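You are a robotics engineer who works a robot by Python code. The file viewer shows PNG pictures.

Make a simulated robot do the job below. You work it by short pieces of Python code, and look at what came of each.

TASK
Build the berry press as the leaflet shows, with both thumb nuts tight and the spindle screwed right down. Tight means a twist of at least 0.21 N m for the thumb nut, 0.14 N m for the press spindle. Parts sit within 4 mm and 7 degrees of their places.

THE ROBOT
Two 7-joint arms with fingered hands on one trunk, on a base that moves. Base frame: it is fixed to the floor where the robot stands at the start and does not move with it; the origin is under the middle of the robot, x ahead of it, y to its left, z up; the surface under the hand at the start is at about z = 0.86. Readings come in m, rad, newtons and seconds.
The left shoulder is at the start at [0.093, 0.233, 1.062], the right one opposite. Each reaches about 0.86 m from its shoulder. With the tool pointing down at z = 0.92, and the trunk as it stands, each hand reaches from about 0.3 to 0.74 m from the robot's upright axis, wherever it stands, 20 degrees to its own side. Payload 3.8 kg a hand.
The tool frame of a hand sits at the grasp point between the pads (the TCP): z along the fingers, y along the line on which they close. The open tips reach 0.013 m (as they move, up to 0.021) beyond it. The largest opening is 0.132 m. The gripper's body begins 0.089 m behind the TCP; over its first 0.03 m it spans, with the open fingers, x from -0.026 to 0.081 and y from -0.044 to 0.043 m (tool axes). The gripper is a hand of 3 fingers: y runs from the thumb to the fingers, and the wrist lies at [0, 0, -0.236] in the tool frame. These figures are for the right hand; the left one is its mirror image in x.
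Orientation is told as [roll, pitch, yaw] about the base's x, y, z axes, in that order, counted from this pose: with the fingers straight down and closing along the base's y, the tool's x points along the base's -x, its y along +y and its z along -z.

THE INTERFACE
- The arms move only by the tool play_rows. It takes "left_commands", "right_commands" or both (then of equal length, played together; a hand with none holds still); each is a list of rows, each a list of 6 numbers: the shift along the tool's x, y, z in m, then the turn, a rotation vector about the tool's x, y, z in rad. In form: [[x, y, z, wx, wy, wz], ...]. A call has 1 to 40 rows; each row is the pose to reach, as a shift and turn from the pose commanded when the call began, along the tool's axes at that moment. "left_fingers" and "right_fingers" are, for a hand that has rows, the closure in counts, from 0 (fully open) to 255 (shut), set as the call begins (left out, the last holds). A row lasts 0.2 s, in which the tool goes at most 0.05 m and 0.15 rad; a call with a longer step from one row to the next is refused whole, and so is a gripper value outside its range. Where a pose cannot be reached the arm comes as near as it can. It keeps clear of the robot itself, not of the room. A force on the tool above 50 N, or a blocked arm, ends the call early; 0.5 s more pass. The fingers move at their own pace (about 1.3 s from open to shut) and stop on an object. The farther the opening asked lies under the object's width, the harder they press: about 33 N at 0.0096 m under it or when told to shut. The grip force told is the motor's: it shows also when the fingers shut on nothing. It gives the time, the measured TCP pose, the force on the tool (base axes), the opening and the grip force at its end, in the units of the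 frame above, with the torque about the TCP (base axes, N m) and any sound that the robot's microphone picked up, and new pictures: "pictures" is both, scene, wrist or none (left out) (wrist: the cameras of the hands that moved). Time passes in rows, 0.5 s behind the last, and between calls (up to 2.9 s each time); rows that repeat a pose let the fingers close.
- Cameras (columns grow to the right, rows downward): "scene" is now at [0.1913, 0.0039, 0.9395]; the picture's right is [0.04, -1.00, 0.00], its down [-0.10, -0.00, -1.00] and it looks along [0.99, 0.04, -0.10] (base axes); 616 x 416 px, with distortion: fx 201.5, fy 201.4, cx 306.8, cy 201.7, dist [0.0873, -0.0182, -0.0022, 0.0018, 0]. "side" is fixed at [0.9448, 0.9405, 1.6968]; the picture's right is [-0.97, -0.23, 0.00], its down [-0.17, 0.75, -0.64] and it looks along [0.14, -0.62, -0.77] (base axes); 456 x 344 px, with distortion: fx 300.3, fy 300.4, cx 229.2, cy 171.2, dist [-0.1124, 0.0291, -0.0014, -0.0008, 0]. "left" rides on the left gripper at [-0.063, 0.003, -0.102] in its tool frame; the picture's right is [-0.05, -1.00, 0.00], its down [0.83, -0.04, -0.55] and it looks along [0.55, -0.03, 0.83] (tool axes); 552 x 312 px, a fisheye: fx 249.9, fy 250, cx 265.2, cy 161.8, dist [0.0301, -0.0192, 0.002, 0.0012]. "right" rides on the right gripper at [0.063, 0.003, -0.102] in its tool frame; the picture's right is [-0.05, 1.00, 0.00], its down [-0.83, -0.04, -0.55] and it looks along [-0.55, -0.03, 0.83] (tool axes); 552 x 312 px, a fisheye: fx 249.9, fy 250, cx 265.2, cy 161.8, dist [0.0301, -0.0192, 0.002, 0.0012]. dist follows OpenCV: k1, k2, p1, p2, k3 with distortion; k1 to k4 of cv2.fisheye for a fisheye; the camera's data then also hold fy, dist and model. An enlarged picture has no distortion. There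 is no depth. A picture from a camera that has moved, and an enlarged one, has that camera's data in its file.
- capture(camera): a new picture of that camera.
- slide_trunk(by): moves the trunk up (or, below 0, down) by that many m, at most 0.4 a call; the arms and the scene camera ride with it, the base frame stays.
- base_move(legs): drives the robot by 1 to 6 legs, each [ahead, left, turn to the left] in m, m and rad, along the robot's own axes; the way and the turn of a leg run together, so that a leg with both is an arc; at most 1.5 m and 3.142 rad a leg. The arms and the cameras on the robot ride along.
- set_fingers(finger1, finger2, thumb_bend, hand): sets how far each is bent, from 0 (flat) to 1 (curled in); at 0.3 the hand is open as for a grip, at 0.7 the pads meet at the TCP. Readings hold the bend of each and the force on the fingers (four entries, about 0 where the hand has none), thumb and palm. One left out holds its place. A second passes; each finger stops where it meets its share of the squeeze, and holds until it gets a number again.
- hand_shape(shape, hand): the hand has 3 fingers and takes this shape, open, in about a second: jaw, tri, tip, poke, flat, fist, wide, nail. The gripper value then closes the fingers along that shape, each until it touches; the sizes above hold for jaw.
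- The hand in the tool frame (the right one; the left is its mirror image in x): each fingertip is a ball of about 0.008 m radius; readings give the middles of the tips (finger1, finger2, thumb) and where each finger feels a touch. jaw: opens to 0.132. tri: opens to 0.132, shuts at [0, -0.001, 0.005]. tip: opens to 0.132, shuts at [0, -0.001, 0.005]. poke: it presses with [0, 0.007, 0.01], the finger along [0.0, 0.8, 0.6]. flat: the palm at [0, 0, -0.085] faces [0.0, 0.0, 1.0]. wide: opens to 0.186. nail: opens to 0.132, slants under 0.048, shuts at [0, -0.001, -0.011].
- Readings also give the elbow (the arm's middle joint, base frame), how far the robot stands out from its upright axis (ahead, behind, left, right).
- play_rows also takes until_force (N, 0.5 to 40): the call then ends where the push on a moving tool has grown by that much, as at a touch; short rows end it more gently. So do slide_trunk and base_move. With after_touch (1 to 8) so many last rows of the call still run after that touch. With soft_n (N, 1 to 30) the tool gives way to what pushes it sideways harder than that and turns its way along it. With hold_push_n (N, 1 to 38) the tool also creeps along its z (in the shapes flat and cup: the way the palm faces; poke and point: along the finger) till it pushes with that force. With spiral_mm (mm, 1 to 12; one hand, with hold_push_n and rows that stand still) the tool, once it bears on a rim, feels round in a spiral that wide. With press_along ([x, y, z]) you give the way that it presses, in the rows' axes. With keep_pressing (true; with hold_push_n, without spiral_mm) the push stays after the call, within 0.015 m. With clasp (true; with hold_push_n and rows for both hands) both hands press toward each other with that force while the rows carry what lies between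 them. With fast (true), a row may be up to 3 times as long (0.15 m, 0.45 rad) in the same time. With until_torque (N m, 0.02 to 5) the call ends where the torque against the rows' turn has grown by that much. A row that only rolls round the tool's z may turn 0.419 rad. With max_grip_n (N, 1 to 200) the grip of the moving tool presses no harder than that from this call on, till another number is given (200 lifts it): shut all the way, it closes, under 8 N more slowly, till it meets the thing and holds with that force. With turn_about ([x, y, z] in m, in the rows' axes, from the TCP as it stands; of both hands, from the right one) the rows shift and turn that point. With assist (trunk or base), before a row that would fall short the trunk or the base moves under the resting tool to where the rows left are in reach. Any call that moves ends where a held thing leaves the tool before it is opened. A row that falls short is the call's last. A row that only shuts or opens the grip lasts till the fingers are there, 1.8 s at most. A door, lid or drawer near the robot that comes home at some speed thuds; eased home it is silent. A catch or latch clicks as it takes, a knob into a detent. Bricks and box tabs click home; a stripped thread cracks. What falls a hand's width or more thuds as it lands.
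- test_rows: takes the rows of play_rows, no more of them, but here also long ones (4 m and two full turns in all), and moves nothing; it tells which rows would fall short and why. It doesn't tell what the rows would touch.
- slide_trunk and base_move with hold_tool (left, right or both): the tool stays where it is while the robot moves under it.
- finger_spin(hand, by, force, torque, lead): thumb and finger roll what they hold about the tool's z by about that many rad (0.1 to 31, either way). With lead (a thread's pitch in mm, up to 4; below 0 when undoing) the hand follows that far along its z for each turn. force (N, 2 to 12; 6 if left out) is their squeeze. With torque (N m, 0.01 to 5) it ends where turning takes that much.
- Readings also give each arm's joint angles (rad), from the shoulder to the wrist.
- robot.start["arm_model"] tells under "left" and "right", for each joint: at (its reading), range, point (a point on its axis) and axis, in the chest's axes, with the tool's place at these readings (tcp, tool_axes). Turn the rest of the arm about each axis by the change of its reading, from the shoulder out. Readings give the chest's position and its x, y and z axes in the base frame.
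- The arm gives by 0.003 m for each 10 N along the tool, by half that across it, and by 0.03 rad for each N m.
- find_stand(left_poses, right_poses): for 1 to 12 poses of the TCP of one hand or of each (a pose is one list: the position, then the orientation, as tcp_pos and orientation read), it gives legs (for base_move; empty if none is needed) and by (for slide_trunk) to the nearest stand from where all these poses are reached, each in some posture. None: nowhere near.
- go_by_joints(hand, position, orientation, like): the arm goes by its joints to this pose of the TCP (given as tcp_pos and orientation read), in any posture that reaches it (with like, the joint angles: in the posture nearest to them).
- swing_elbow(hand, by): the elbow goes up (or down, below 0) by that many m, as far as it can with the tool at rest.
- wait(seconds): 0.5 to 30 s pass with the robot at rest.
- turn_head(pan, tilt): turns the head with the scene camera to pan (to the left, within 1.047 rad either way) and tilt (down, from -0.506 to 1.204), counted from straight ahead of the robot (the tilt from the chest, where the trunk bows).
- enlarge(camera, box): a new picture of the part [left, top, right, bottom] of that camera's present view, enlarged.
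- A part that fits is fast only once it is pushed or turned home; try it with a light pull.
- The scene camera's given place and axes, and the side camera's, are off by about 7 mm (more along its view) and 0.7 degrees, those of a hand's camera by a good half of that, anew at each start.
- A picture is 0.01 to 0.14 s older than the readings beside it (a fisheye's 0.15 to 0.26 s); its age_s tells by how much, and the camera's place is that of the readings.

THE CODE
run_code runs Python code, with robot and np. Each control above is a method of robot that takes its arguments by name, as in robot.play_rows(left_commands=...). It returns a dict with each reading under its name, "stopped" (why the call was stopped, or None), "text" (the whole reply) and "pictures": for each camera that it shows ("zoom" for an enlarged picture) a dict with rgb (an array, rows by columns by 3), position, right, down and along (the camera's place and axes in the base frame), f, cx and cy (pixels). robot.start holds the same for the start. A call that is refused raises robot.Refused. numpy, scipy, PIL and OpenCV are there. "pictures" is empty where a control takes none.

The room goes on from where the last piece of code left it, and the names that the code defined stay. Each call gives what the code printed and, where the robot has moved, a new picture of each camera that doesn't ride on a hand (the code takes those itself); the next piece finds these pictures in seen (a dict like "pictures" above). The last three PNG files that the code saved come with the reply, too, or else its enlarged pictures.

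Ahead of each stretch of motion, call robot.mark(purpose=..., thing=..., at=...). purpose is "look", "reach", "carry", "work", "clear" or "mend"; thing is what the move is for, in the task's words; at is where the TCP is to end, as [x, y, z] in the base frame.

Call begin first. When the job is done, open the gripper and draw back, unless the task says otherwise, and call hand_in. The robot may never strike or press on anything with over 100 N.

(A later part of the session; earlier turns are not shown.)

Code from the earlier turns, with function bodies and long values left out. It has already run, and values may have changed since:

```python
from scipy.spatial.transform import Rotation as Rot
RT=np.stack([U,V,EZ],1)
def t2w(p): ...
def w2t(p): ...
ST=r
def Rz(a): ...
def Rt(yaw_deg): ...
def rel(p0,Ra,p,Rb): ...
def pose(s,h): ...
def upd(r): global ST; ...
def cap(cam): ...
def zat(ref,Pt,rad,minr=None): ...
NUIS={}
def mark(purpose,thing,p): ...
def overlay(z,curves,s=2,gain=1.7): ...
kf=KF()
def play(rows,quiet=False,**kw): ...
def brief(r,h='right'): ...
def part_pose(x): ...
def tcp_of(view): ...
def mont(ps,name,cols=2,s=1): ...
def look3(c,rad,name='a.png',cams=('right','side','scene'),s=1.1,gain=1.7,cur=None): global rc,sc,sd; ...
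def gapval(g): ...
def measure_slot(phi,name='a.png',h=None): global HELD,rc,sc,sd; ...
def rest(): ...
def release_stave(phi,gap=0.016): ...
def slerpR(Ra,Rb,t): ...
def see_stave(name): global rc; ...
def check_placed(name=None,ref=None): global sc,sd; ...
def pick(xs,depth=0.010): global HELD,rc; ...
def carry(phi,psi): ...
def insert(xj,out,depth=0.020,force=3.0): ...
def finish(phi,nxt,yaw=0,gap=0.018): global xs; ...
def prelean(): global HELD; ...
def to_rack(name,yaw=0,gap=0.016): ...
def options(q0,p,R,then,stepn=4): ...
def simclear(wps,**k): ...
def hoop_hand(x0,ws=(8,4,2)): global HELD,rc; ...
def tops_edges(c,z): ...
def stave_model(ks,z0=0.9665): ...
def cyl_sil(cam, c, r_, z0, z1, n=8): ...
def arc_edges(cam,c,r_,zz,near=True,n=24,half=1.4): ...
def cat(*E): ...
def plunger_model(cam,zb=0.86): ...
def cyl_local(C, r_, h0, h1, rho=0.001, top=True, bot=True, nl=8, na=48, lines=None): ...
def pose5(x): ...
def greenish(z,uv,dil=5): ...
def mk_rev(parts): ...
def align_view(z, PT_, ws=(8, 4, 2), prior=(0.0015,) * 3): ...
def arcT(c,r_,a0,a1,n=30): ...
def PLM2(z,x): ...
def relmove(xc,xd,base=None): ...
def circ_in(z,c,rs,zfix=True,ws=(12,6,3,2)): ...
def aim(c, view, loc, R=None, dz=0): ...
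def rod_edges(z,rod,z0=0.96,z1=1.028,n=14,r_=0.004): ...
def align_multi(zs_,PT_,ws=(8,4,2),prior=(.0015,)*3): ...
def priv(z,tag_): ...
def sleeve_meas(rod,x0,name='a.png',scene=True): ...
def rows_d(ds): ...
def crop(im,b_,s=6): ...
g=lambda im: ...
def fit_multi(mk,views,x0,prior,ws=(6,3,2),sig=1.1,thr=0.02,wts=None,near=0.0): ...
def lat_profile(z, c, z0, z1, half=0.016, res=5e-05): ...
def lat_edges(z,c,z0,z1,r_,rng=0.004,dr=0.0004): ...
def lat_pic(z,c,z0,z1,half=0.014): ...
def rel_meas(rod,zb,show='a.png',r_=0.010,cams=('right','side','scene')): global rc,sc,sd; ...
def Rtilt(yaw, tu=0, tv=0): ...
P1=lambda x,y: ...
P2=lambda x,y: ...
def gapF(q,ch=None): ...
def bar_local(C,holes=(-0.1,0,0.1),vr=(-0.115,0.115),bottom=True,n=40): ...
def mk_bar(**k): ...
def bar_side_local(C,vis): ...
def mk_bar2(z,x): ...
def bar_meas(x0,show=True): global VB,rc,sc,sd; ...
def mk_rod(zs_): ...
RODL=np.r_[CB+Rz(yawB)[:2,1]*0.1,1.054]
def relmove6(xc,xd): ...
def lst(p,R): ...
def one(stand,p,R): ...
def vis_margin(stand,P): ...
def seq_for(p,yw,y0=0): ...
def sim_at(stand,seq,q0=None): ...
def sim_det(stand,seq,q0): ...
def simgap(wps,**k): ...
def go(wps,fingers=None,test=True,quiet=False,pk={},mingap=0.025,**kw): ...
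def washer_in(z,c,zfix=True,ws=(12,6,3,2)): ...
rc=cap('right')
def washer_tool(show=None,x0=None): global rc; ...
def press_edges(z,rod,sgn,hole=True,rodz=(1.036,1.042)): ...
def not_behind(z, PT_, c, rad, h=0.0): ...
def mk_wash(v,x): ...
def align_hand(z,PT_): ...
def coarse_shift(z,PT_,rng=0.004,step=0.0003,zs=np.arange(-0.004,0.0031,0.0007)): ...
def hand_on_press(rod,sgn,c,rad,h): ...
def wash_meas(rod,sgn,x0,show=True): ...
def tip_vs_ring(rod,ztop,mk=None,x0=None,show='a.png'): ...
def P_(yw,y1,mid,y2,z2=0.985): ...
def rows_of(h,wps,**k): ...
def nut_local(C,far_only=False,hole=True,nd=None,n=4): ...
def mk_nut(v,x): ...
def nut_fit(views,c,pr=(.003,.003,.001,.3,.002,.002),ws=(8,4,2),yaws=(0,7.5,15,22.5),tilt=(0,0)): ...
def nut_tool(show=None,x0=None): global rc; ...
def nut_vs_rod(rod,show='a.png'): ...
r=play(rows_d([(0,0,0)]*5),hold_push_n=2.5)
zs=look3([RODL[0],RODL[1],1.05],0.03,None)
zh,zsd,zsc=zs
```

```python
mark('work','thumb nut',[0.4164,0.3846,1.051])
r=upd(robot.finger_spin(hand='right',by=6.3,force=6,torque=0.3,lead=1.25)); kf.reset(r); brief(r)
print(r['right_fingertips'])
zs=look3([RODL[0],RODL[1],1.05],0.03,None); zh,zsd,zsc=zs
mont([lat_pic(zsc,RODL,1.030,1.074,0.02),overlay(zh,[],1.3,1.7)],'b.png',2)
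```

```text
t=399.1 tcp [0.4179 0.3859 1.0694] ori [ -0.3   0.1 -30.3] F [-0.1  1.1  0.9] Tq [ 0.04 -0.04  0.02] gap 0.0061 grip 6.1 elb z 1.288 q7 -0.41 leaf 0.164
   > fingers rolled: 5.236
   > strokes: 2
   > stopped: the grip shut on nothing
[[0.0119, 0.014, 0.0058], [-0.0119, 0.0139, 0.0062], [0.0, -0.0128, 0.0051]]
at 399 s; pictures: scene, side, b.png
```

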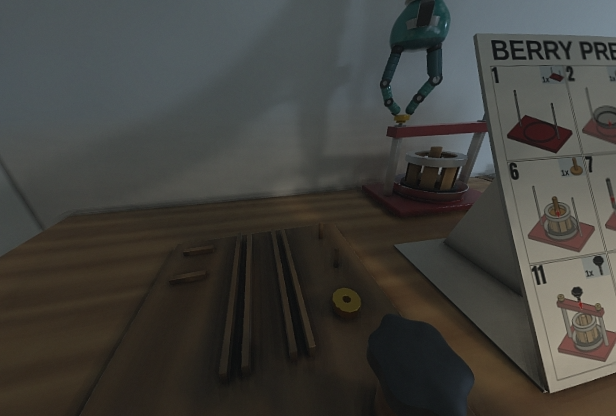

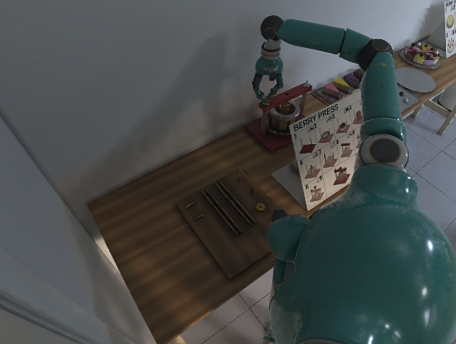

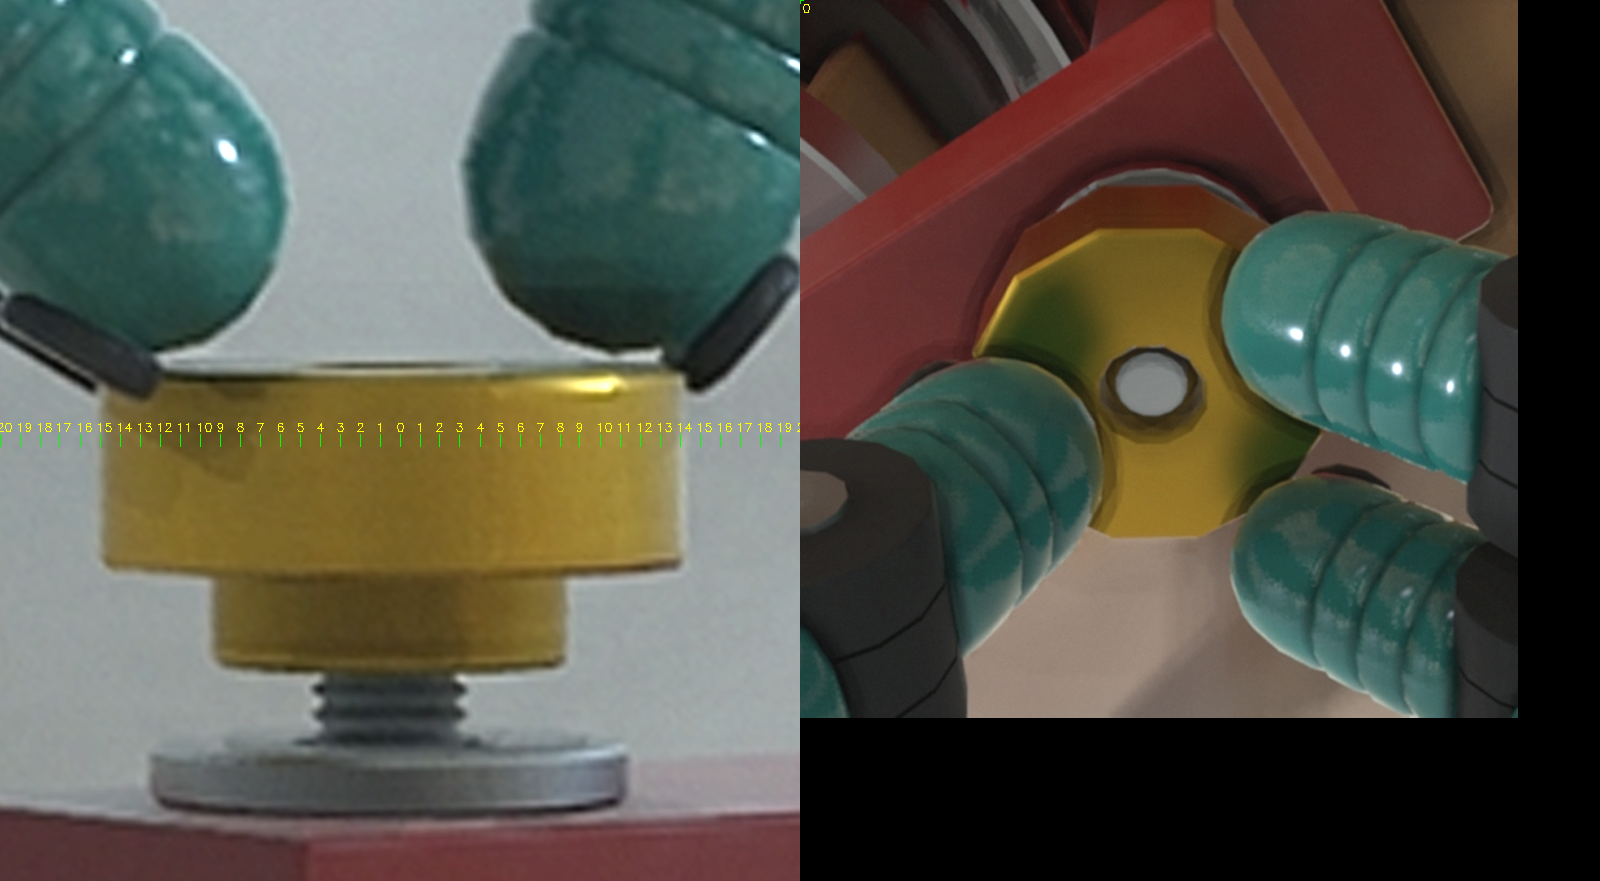

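```python
sc=cap('scene'); sd=cap('side')
z1=zat(sd,[0.47,0.40,1.10],0.16); z2=zat(sd,[0.50,0.55,0.88],0.16)
pts=np.array([t2w([u,v,0.86]) for u in (0.525,) for v in np.linspace(0.2,1.0,60)])
p,R=pose(ST,'right'); ring=np.array([p+R@[0.09*np.cos(a),0.09*np.sin(a),-0.11] for a in np.linspace(0,2*np.pi,60)])
mont([overlay(z1,[ring],2,1.7),overlay(z2,[pts],2,1.7)],'a.png',2)
```

```text
at 399 s; pictures: a.png
```

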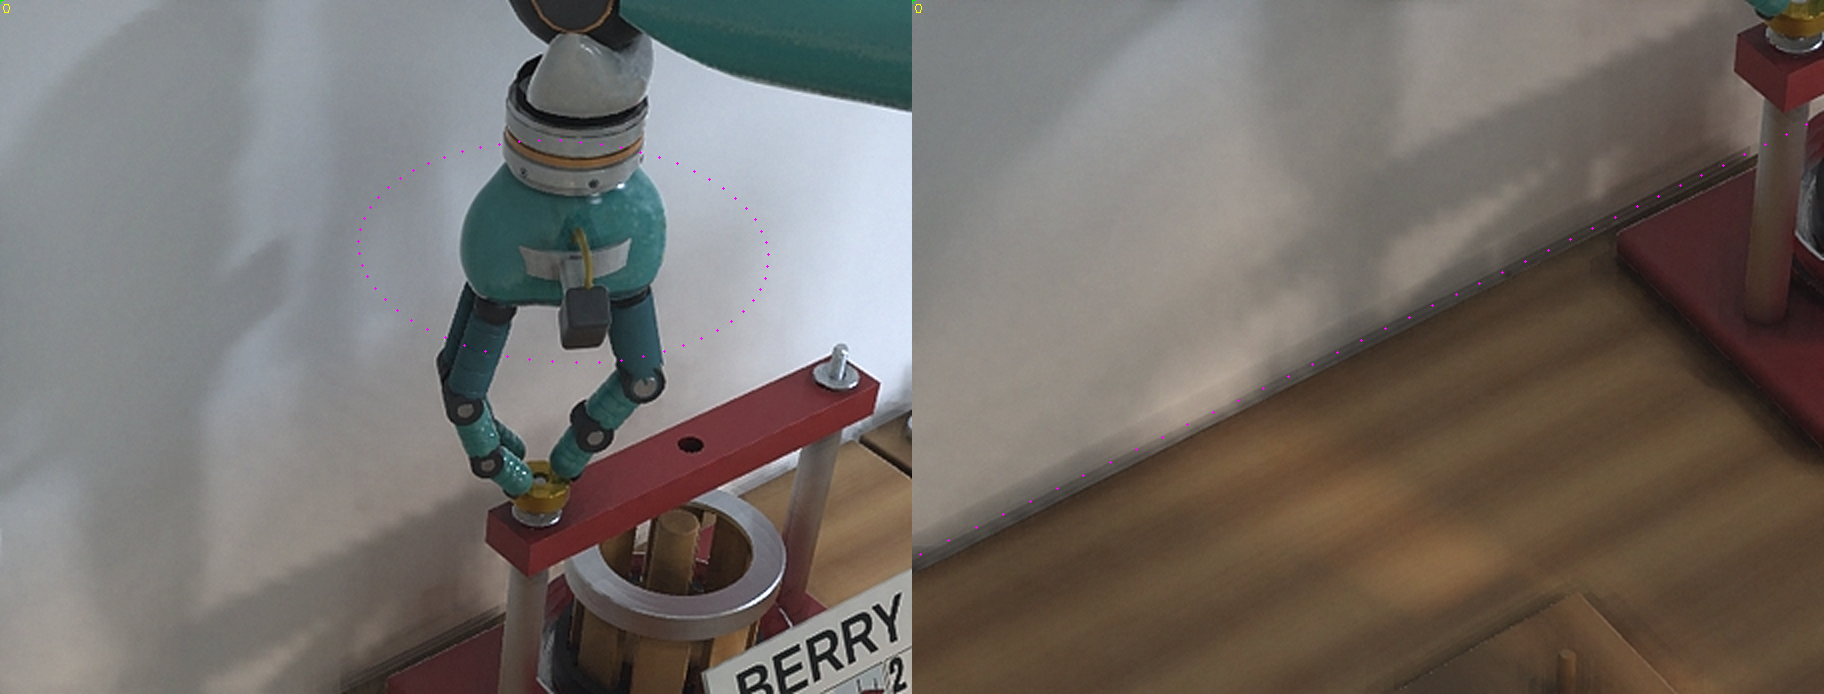

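```python
def roll_rows(ang,dz=0,step=0.40,shift=None,late=0.0):
    # roll about the tool's z by ang (+ = clockwise from above), eased, with a shift spread over the rows
    n=max(1,int(np.ceil(abs(ang)/step+0.8))); w=np.ones(n)
    if n>2: w[0]=0.6; w[-1]=0.6
    s=np.cumsum(w)/w.sum(); sh=np.array([0,0,dz]) if shift is None else np.array(shift)
    f=np.clip((s-late)/(1-late),0,1)
    return [[float(x) for x in (*(sh*fk_),0,0,ang*k)] for k,fk_ in zip(s,f)]
AX=np.array([0.4167,0.3851]); CT=np.array([-0.0005,-0.0005,0])
Rg=Rt(107); tg=t2w([*AX,1.0558])-Rg@CT
m=np.array(rel(kf.p,kf.R,tg,Rg)); print(m)
rows=roll_rows(m[5],shift=m[:3],late=0.3)
print(np.round(rows,4)); print(robot.test_rows(right_commands=rows)['text'][:300])
mark('reach','thumb nut',w2t(tg))
try:
    r=play(rows,right_fingers=gapval(0.037))
except robot.Refused as e: print('refused',e)
```

```text
[ 0.0006 -0.002   0.0136  0.0001 -0.0069 -2.396 ]
[[ 0.     -0.      0.      0.      0.     -0.2319]
 [ 0.     -0.      0.      0.      0.     -0.6183]
 [ 0.0001 -0.0003  0.0023  0.      0.     -1.0048]
 [ 0.0002 -0.0008  0.0055  0.      0.     -1.3912]
 [ 0.0004 -0.0012  0.0086  0.      0.     -1.7777]
 [ 0.0005 -0.0017  0.0117  0.      0.     -2.1641]
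 [ 0.0006 -0.002   0.0136  0.      0.     -2.396 ]]
every row is in reach
right fingertips at the last pose, as now bent (base frame): [[0.999, 0.068, 1.042], [1.01, 0.089, 1.042], [1.029, 0.067, 1.042]]
refused row 3 steps farther than a row can; nothing moved
at 399 s; pictures: scene, side
```

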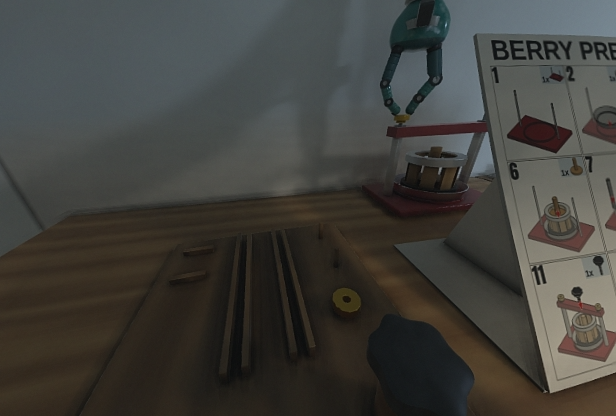

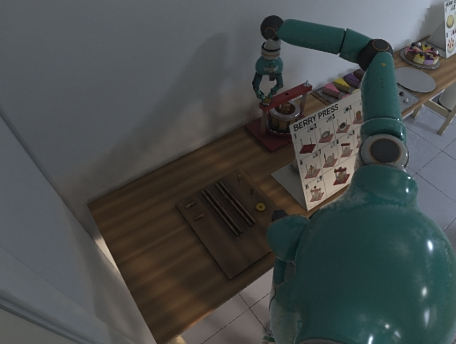

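```python
def wind_rows(m,n_slow=3,slow=(0.14,0.13,0.08)):
    m=np.array(m); ang=m[5]; sg=np.sign(ang); a1=ang-sg*sum(slow)
    n=int(np.ceil(abs(a1)/0.41+0.4)); w=np.ones(n); w[0]=0.6; s=np.cumsum(w)/w.sum()
    rows=[[0,0,0,0,0,float(a1*k)] for k in s]; f=np.array([0.35,0.75,1.0])
    Rz_=Rot.from_rotvec([0,0,ang]); tilt=(Rot.from_rotvec(m[3:])*Rz_.inv()).as_rotvec()
    for k,a in zip(f,np.cumsum(slow)):
        an=a1+sg*a; rv=(Rot.from_rotvec(tilt*k)*Rot.from_rotvec([0,0,an])).as_rotvec()
        if abs(an)>np.pi-0.05: rv=rv*(1-2*np.pi/np.linalg.norm(rv)) if rv[2]*an<0 else rv
        rows.append([float(x) for x in (*(m[:3]*k),*rv)])
    return rows
rows=wind_rows(m); print(np.round(rows,4))
r=play(rows,right_fingers=gapval(0.037)); r=rest(); brief(r); print(r['right_fingertips'])
zs=look3([RODL[0],RODL[1],1.05],0.035,None); zh,zsd,zsc=zs
mont([lat_pic(zsc,RODL,1.030,1.074,0.03),overlay(zh,[],1.3,1.7)],'b.png',2)
```

```text
[[ 0.      0.      0.      0.      0.     -0.2192]
 [ 0.      0.      0.      0.      0.     -0.5846]
 [ 0.      0.      0.      0.      0.     -0.9499]
 [ 0.      0.      0.      0.      0.     -1.3153]
 [ 0.      0.      0.      0.      0.     -1.6806]
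 [ 0.      0.      0.      0.      0.     -2.046 ]
 [ 0.0002 -0.0007  0.0048 -0.0002 -0.0023 -2.186 ]
 [ 0.0004 -0.0015  0.0102 -0.0002 -0.0051 -2.316 ]
 [ 0.0006 -0.002   0.0136  0.0001 -0.0069 -2.396 ]]
   KF reset [ 0.001   0.0013 -0.0078  0.0003  0.0054 -0.001 ]
t=402.1 tcp [0.4162 0.3862 1.048 ] ori [  0.3   0.1 106.9] F [ 0.  -0.6  0.5] Tq [0.01 0.01 0.02] gap 0.0365 grip 0.0 elb z 1.278 q7 -2.79 leaf 0.153
   cmdT [0.4162 0.3862 1.048 ] innov mm [-0.1  1.7 -7.8] mrad [-3.4  4.2 -1. ]
t=402.6 tcp [0.4162 0.3861 1.0481] ori [  0.3   0.1 106.8] F [ 0.3  0.4 -0.3] Tq [0.02 0.03 0.  ] gap 0.0365 grip 0.1 elb z 1.278 q7 -2.79 leaf 0.153
[[0.0117, 0.0261, 0.0049], [-0.0118, 0.0261, 0.0053], [0.0, -0.0269, 0.0044]]
at 403 s; pictures: scene, side, b.png
```

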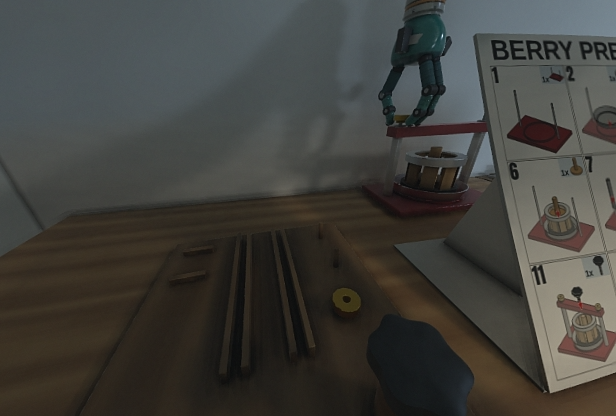

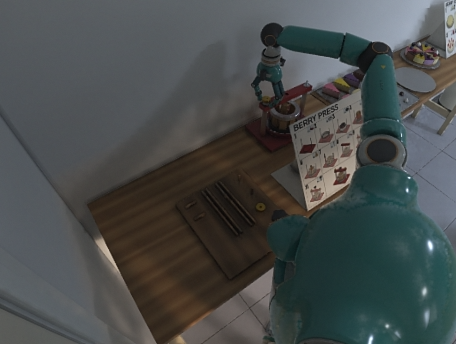

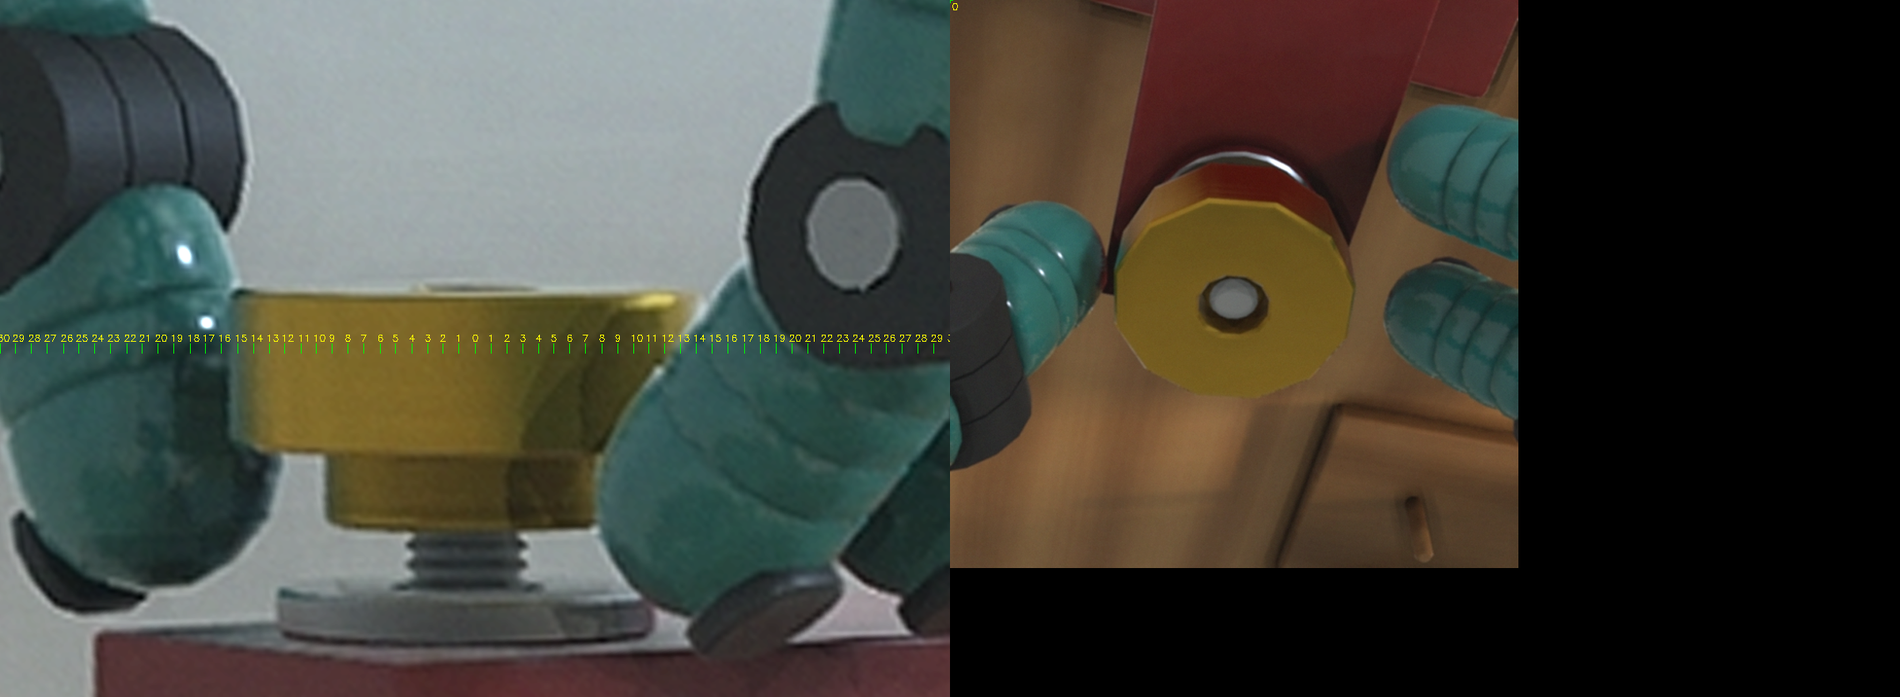

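```python
m=np.array(rel(kf.p,kf.R,tg,Rg)); print(m)
r=play([list(map(float,m*0.6)),list(map(float,m))]); r=rest(); brief(r)
zs=look3([RODL[0],RODL[1],1.05],0.035,None); zh,zsd,zsc=zs
mont([lat_pic(zsc,RODL,1.030,1.074,0.03),overlay(zh,[],1.3,1.7)],'b.png',2)
def nut_in_tool(ztop,rod):
    z=priv(zat(rc,[rod[0],rod[1],ztop],0.03),'nt'); NUIS.pop(z['key'],None); pv,Rv=tcp_of(rc)
    x,res,n=nut_fit([z],np.r_[rod[:2],ztop],pr=(.003,.003,.002,.3,.01,.01),ws=(20,10,4,2),yaws=(0,10,20))
    print('nut',x[:3],np.degrees(x[3]).round(1),res,n,'in tool mm',(Rv.T@(part_pose(x)[0]-pv)*1000).round(1)); return x
x=nut_in_tool(1.0555,AX)
```

```text
[ 0.0016  0.0004 -0.0077  0.005  -0.002  -0.002 ]
t=403.5 tcp [0.4149 0.3835 1.0563] ori [  0.3   0.1 106.8] F [0.  0.1 0.8] Tq [-0.06  0.02 -0.03] gap 0.0365 grip 0.1 elb z 1.283 q7 -2.80 leaf 0.155
   cmdT [0.4159 0.3841 1.056 ] innov mm [-1.5 -1.   0.5] mrad [-3.4  4.2 -3. ]
t=404.0 tcp [0.4148 0.3836 1.0563] ori [  0.3   0.1 106.8] F [-0.2  0.2 -1. ] Tq [ 0.01 -0.03  0.01] gap 0.0365 grip 0.1 elb z 1.283 q7 -2.80 leaf 0.155
nut [0.4167 0.3842 1.055 ] 9.6 0.056 [49] in tool mm [-1.4 -2.3  0.1]
at 404 s; pictures: scene, side, b.png
```

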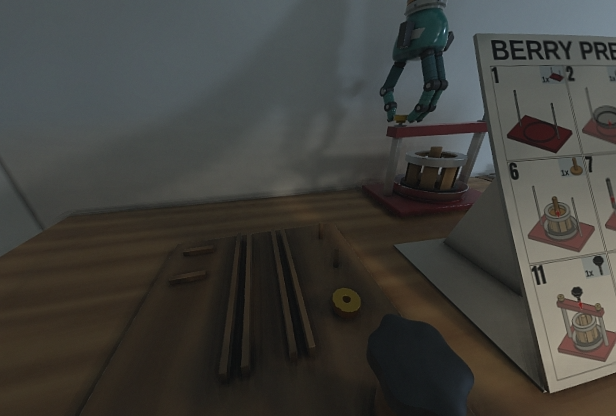

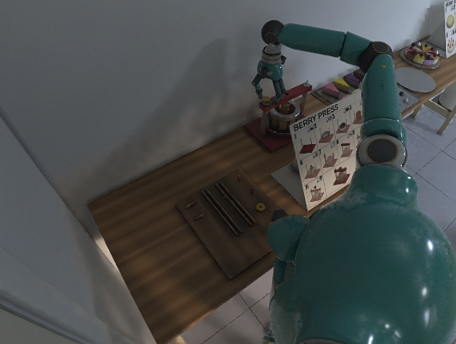

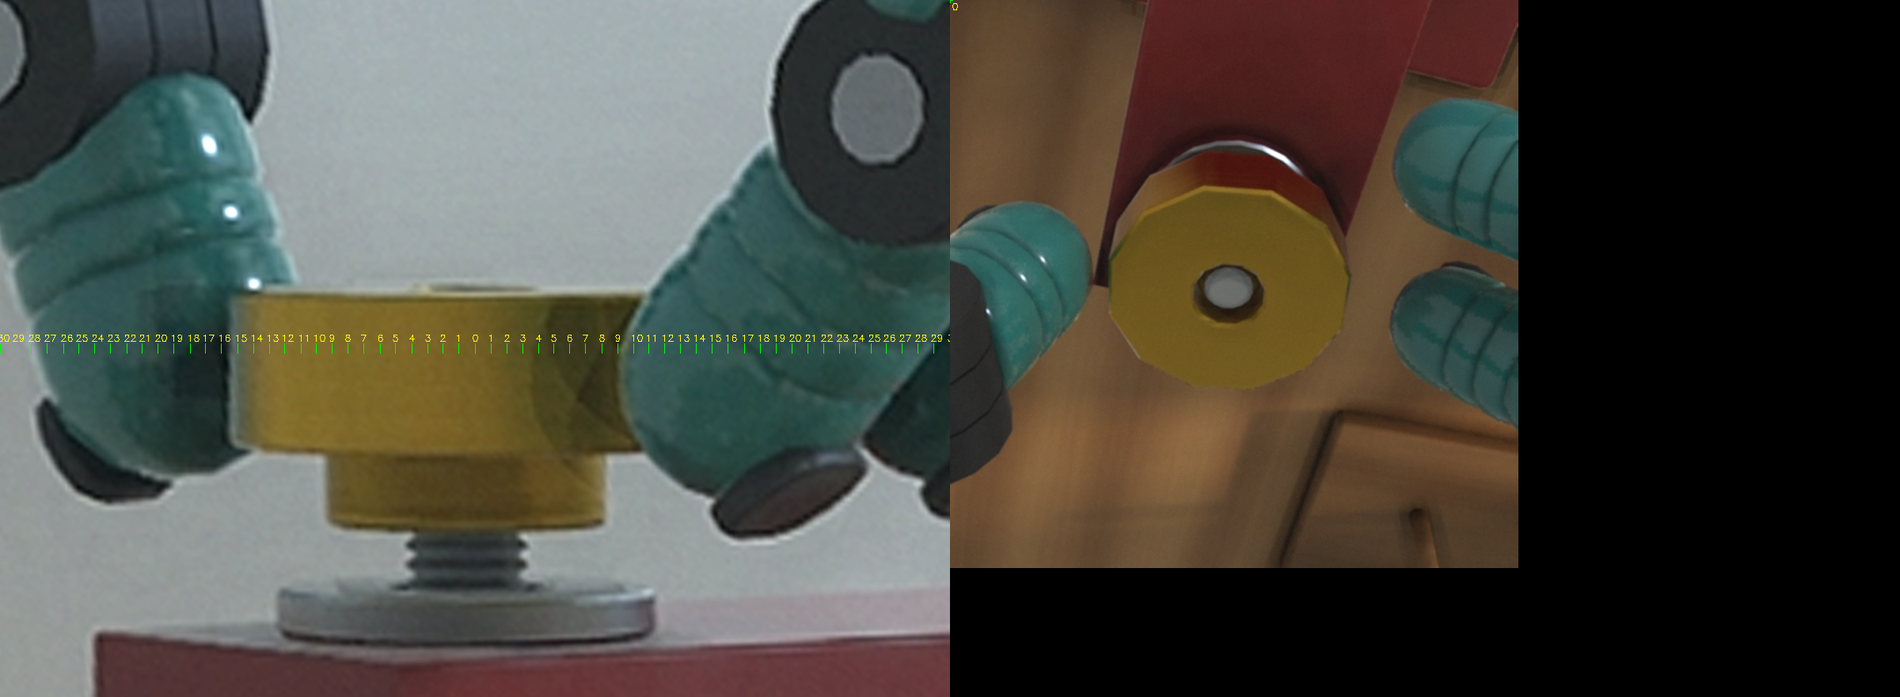

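```python
r=play([[-0.0002,-0.0011,0.0003,0,0,0]]*3,right_fingers=gapval(0.012),max_grip_n=12); print(r['right_mean force'],r['right_fingertips'],r['right_finger forces'])
```

```text
t=405.0 tcp [0.4182 0.3836 1.053 ] ori [  0.3   0.1 106.8] F [4.1 0.5 0.9] Tq [-0.   -0.03 -0.01] gap 0.0251 grip 11.4 elb z 1.281 q7 -2.80 leaf 0.154
   cmdT [0.4168 0.3843 1.0551] innov mm [ 1.  -0.9 -3. ] mrad [-1.7  2.1 -1.5]
[2.14, -1.16, 0.07] [[0.0122, 0.016, 0.0028], [-0.0119, 0.0204, 0.0035], [-0.0001, -0.0211, 0.0038]] [1.5, 3.5, 0.1, 0.0, 8.8, 0.1]
at 405 s; pictures: scene, side
```

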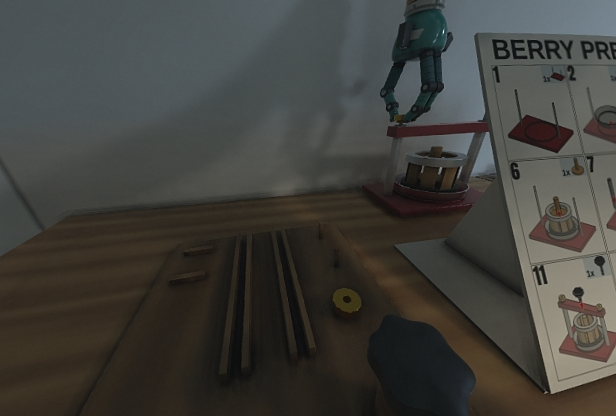

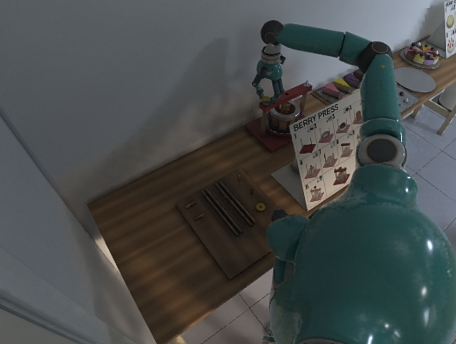

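```python
r=rest(); brief(r); print(np.array(r['right_mean force'])@RT,r['right_fingertips'],r['right_touch'],r['right_finger forces'])
zs=look3([RODL[0],RODL[1],1.05],0.035,None); zh,zsd,zsc=zs
mont([lat_pic(zsc,RODL,1.030,1.074,0.03),overlay(zh,[],1.3,1.7)],'b.png',2)
x=nut_in_tool(1.0555,AX)
```

```text
t=405.5 tcp [0.4182 0.3837 1.0534] ori [  0.2   0.1 106.8] F [ 4.4  1.1 -0.5] Tq [ 0.03 -0.02  0.02] gap 0.0224 grip 11.8 elb z 1.281 q7 -2.80 leaf 0.155
[ 4.094   0.2707 -0.13  ] [[0.0126, 0.0147, 0.004], [-0.0117, 0.0188, 0.0046], [-0.0005, -0.0199, 0.0036]] [[0.0078, 0.0108, 0.0042], [-0.0076, 0.0143, 0.005], [-0.0004, -0.013, 0.0037]] [2.3, 5.0, 0.0, 0.1, 10.8, 0.0]
nut [0.4172 0.385  1.0555] 9.8 0.04 [34] in tool mm [-1.4  0.  -0.7]
at 405 s; pictures: scene, side, b.png
```

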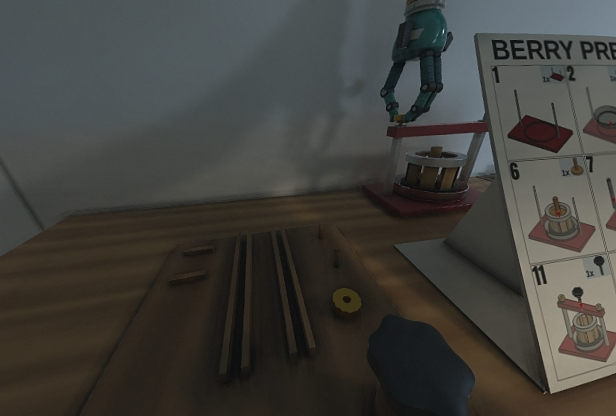

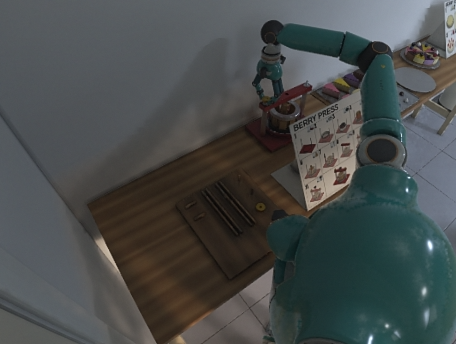

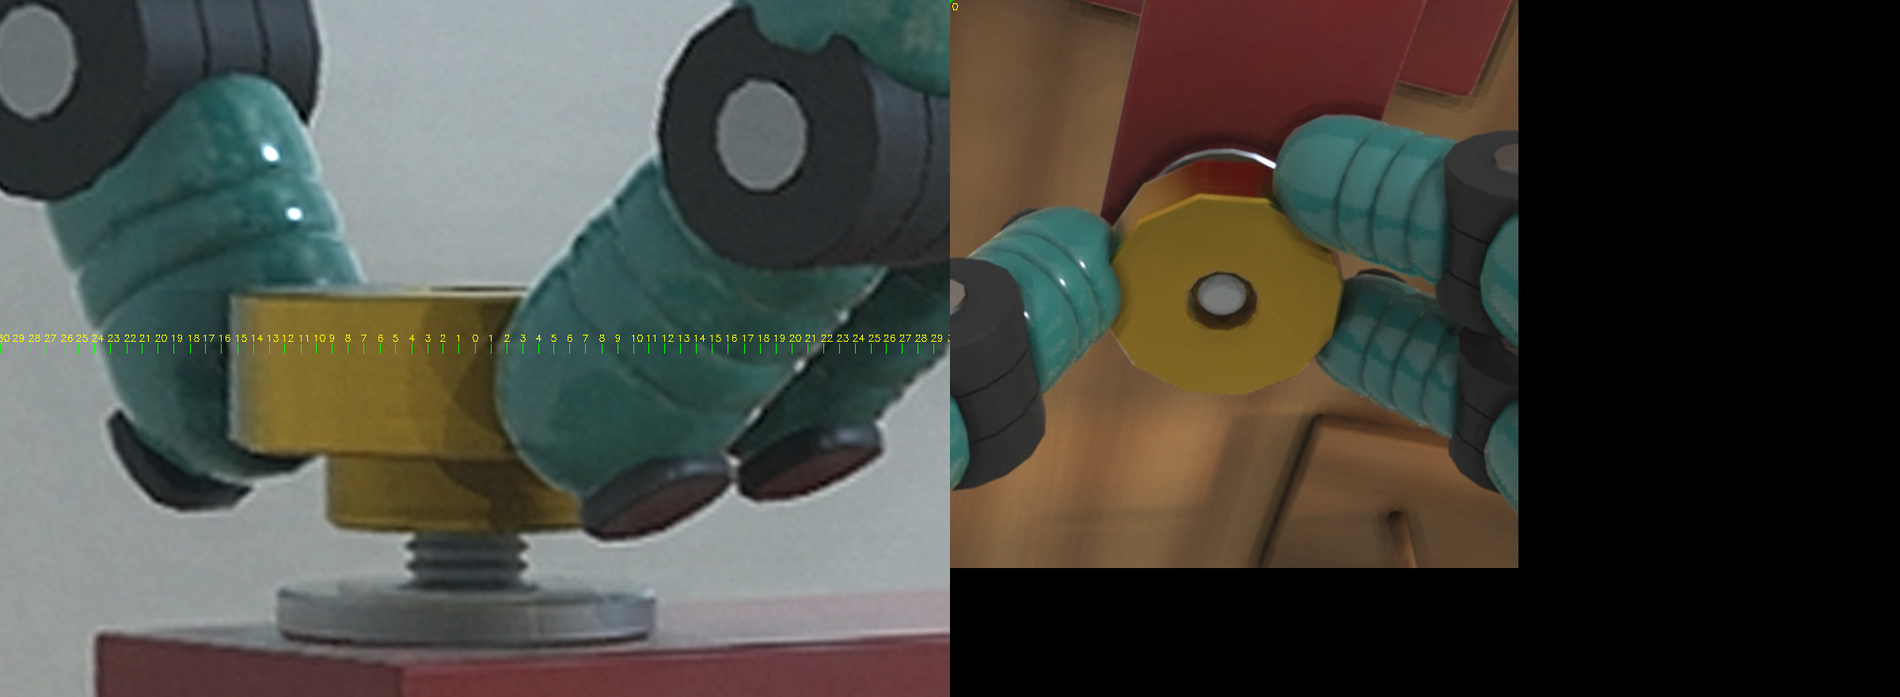

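```python
def screw_rows(ang,c,pitch=0.00125,step=0.40,extra=(0,0,0),ease=True):
    n=max(1,int(np.ceil(abs(ang)/step+(0.8 if ease else 0)))); w=np.ones(n)
    if n>2 and ease: w[0]=0.6; w[-1]=0.6
    s=np.cumsum(w)/w.sum(); c=np.array([c[0],c[1],0.]); rows=[]
    for k in s:
        a=ang*k; sh=c-Rz(a)@(c+np.array([extra[0],extra[1],0])*k)+[0,0,pitch*a/(2*np.pi)+extra[2]*k]
        rows.append([float(x) for x in (*sh,0,0,a)])
    return rows
def info(r): print('   mean F',(np.array(r['right_mean force'])@RT).round(1) if r.get('right_mean force') is not None else None,'tips',(np.array(r['right_fingertips'])*1000).round(1).tolist(),'ff',r['right_finger forces'],r["right joints allow a turn about the tool's z of"])
def peek(rod,z0=1.030,z1=1.074,half=0.03,name='b.png'):
    global zh,zsd,zsc
    zh,zsd,zsc=look3([rod[0],rod[1],(z0+z1)/2],0.035,None)
    mont([lat_pic(zsc,rod,z0,z1,half),overlay(zh,[],1.3,1.7)],name,2)
rows=screw_rows(5.6,(-0.0017,0.0002)); print(robot.test_rows(right_commands=rows)['text'][:200])
mark('work','thumb nut',[0.4167,0.3851,1.0545])
r=play(rows,fast=True,until_torque=0.15,max_grip_n=8); info(r); peek(RODL)
```

```text
every row is in reach
right fingertips at the last pose, as now bent (base frame): [[1.007, 0.056, 1.05], [0.997, 0.078, 1.049], [1.038, 0.076, 1.05]]
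t=409.0 tcp [0.4195 0.3851 1.0527] ori [ -0.1  -0.2 146. ] F [2.4 1.8 0.5] Tq [0.02 0.03 0.06] gap 0.0237 grip 7.7 elb z 1.287 q7 2.79 leaf 0.162
   cmdT [0.418  0.3849 1.0535] innov mm [ 1.4 -0.2 -1.2] mrad [ 6.1 -0.3 -0.1]
   mean F None tips [[12.6, 16.5, 3.1], [-11.7, 18.8, 4.6], [-0.5, -19.9, 3.6]] ff [2.6, 3.0, 0.1, 0.0, 6.9, 0.0] [0.175, -5.76]
at 409 s; pictures: scene, side, b.png
```

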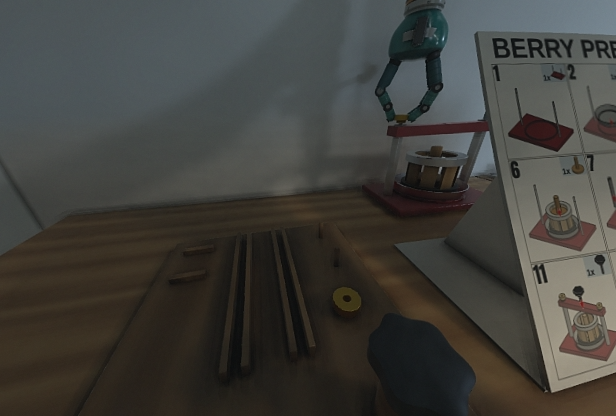

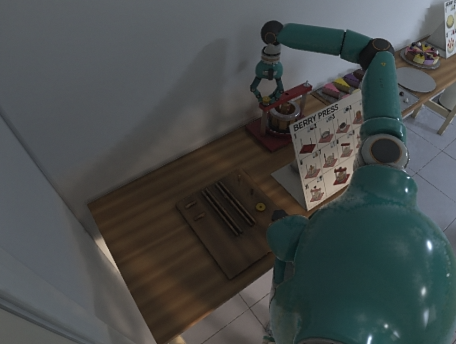

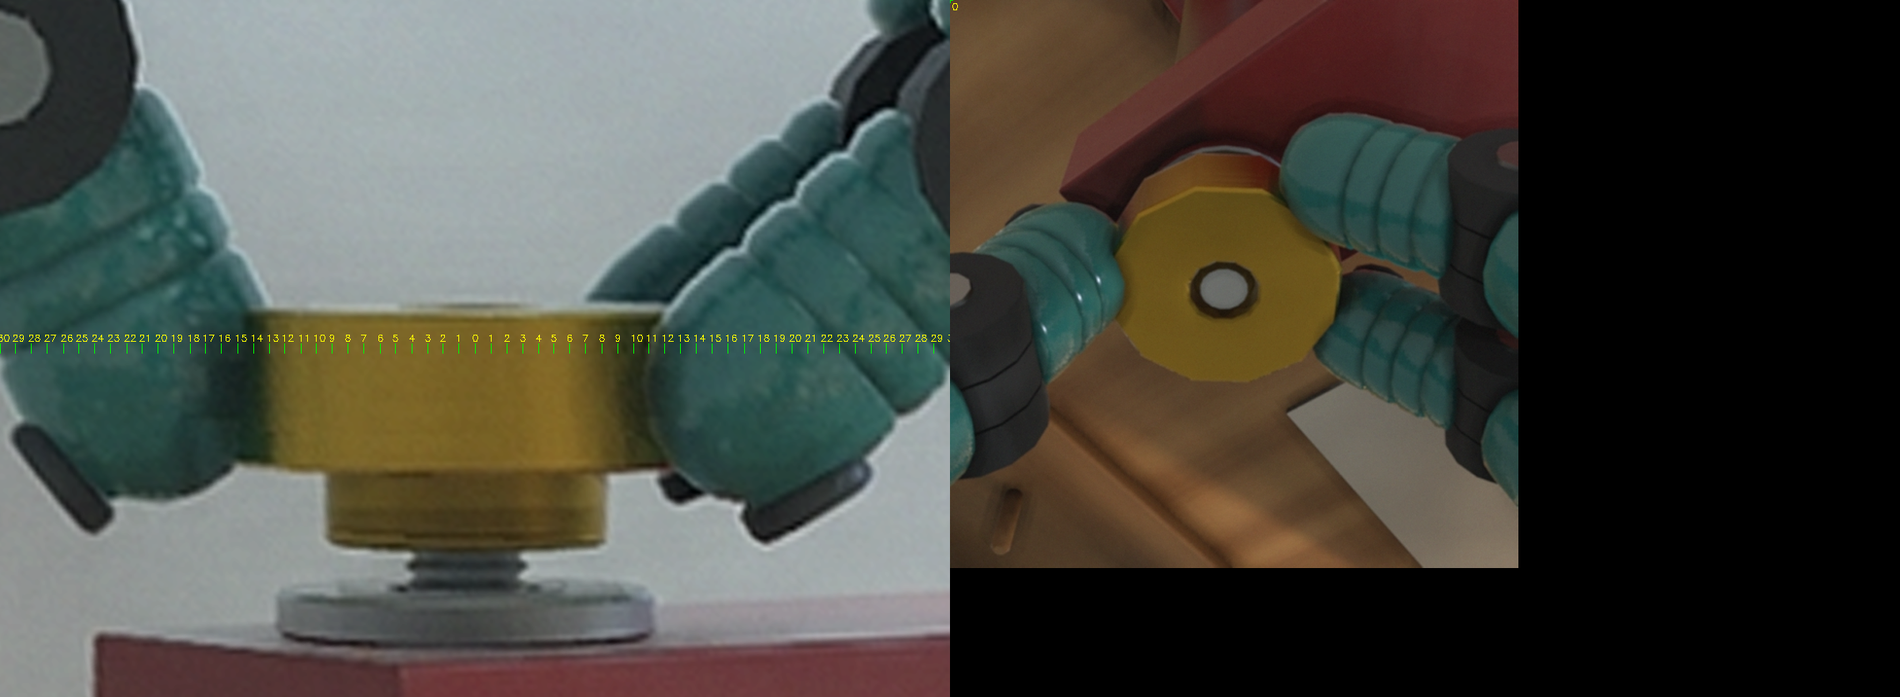

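```python
Z=[[0.0]*6]
def back(ang,c,extra=(0,0,0),gap=0.036):
    return play(Z+screw_rows(-ang,c,pitch=0,step=0.42,extra=extra),fast=True,right_fingers=gapval(gap))
def stroke(ang,c,tq=0.12,g=8,gap=0.012,nz=1,**k):
    r=play(Z*nz+screw_rows(ang,c,**k),fast=True,right_fingers=gapval(gap),max_grip_n=g,until_torque=tq); info(r); return r
r=back(5.6,(-0.0013,0),(0.001,-0.0004,0))
rc=cap('right'); x=nut_in_tool(1.0544,AX)
peek(RODL)
```

```text
t=413.5 tcp [0.4175 0.386  1.0542] ori [  0.1   0.  107.2] F [ 0.  -0.8  0.4] Tq [-0.02 -0.03 -0.01] gap 0.0355 grip 0.1 elb z 1.282 q7 -2.81 leaf 0.154
   cmdT [0.4167 0.3854 1.0536] innov mm [0.9 0.7 0.7] mrad [ 0.6 -0.6  5.1]
nut [0.4178 0.3851 1.053 ] 22.2 0.047 [51] in tool mm [-0.7 -0.8  0.5]
at 413 s; pictures: scene, side, b.png
```

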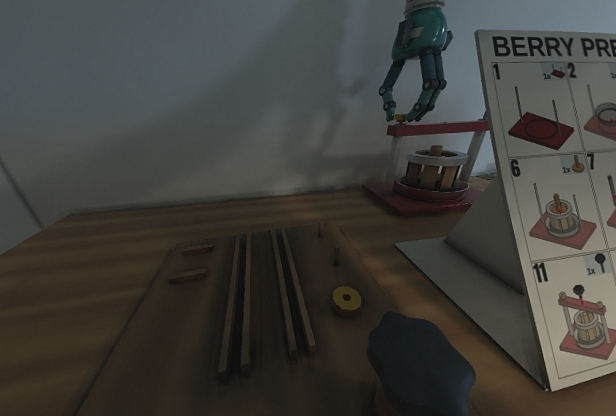

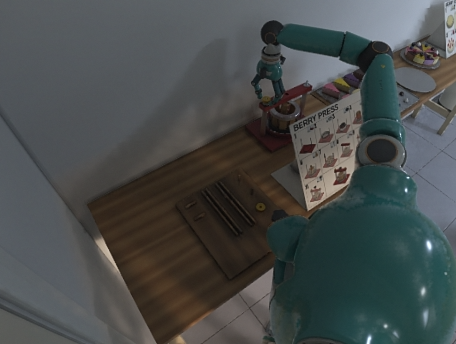

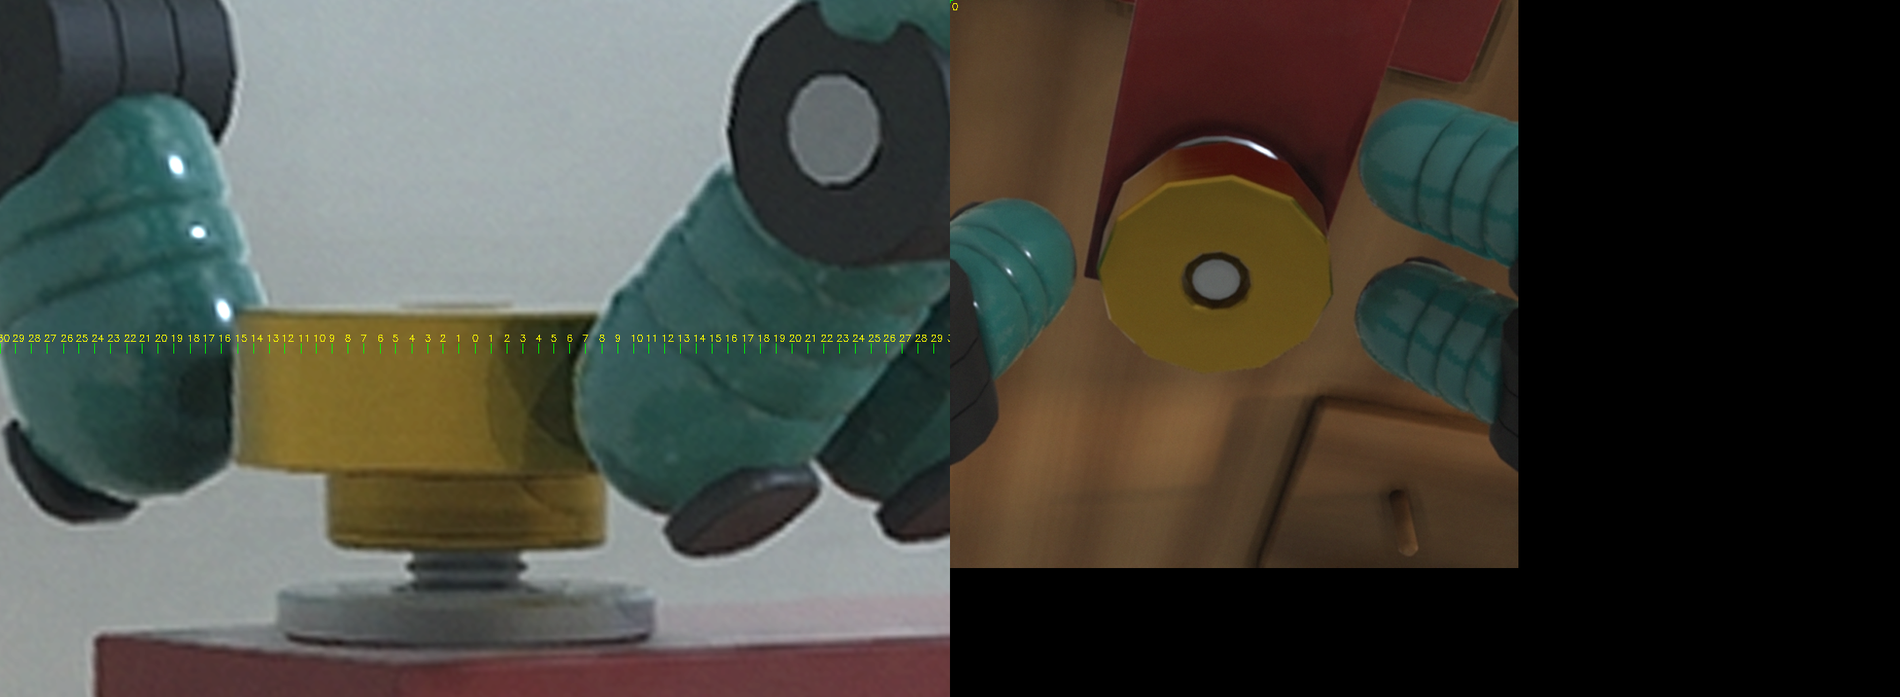

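```python
r=stroke(5.6,(-0.0006,-0.0005),nz=2); peek(RODL)
```

```text
t=417.7 tcp [0.4163 0.3868 1.0544] ori [ -0.2   0.2 146.1] F [1.2 3.2 0.8] Tq [0.01 0.01 0.03] gap 0.0237 grip 8.3 elb z 1.288 q7 2.80 leaf 0.161
   cmdT [0.4171 0.3855 1.0527] innov mm [-1.1  1.   1.6] mrad [ 1.9 -6.6  0.1]
   mean F None tips [[11.7, 17.0, 3.8], [-11.5, 18.0, 4.7], [-0.6, -19.6, 3.9]] ff [2.9, 2.9, 0.1, 0.0, 6.7, 0.1] [0.175, -5.76]
at 418 s; pictures: scene, side, b.png
```

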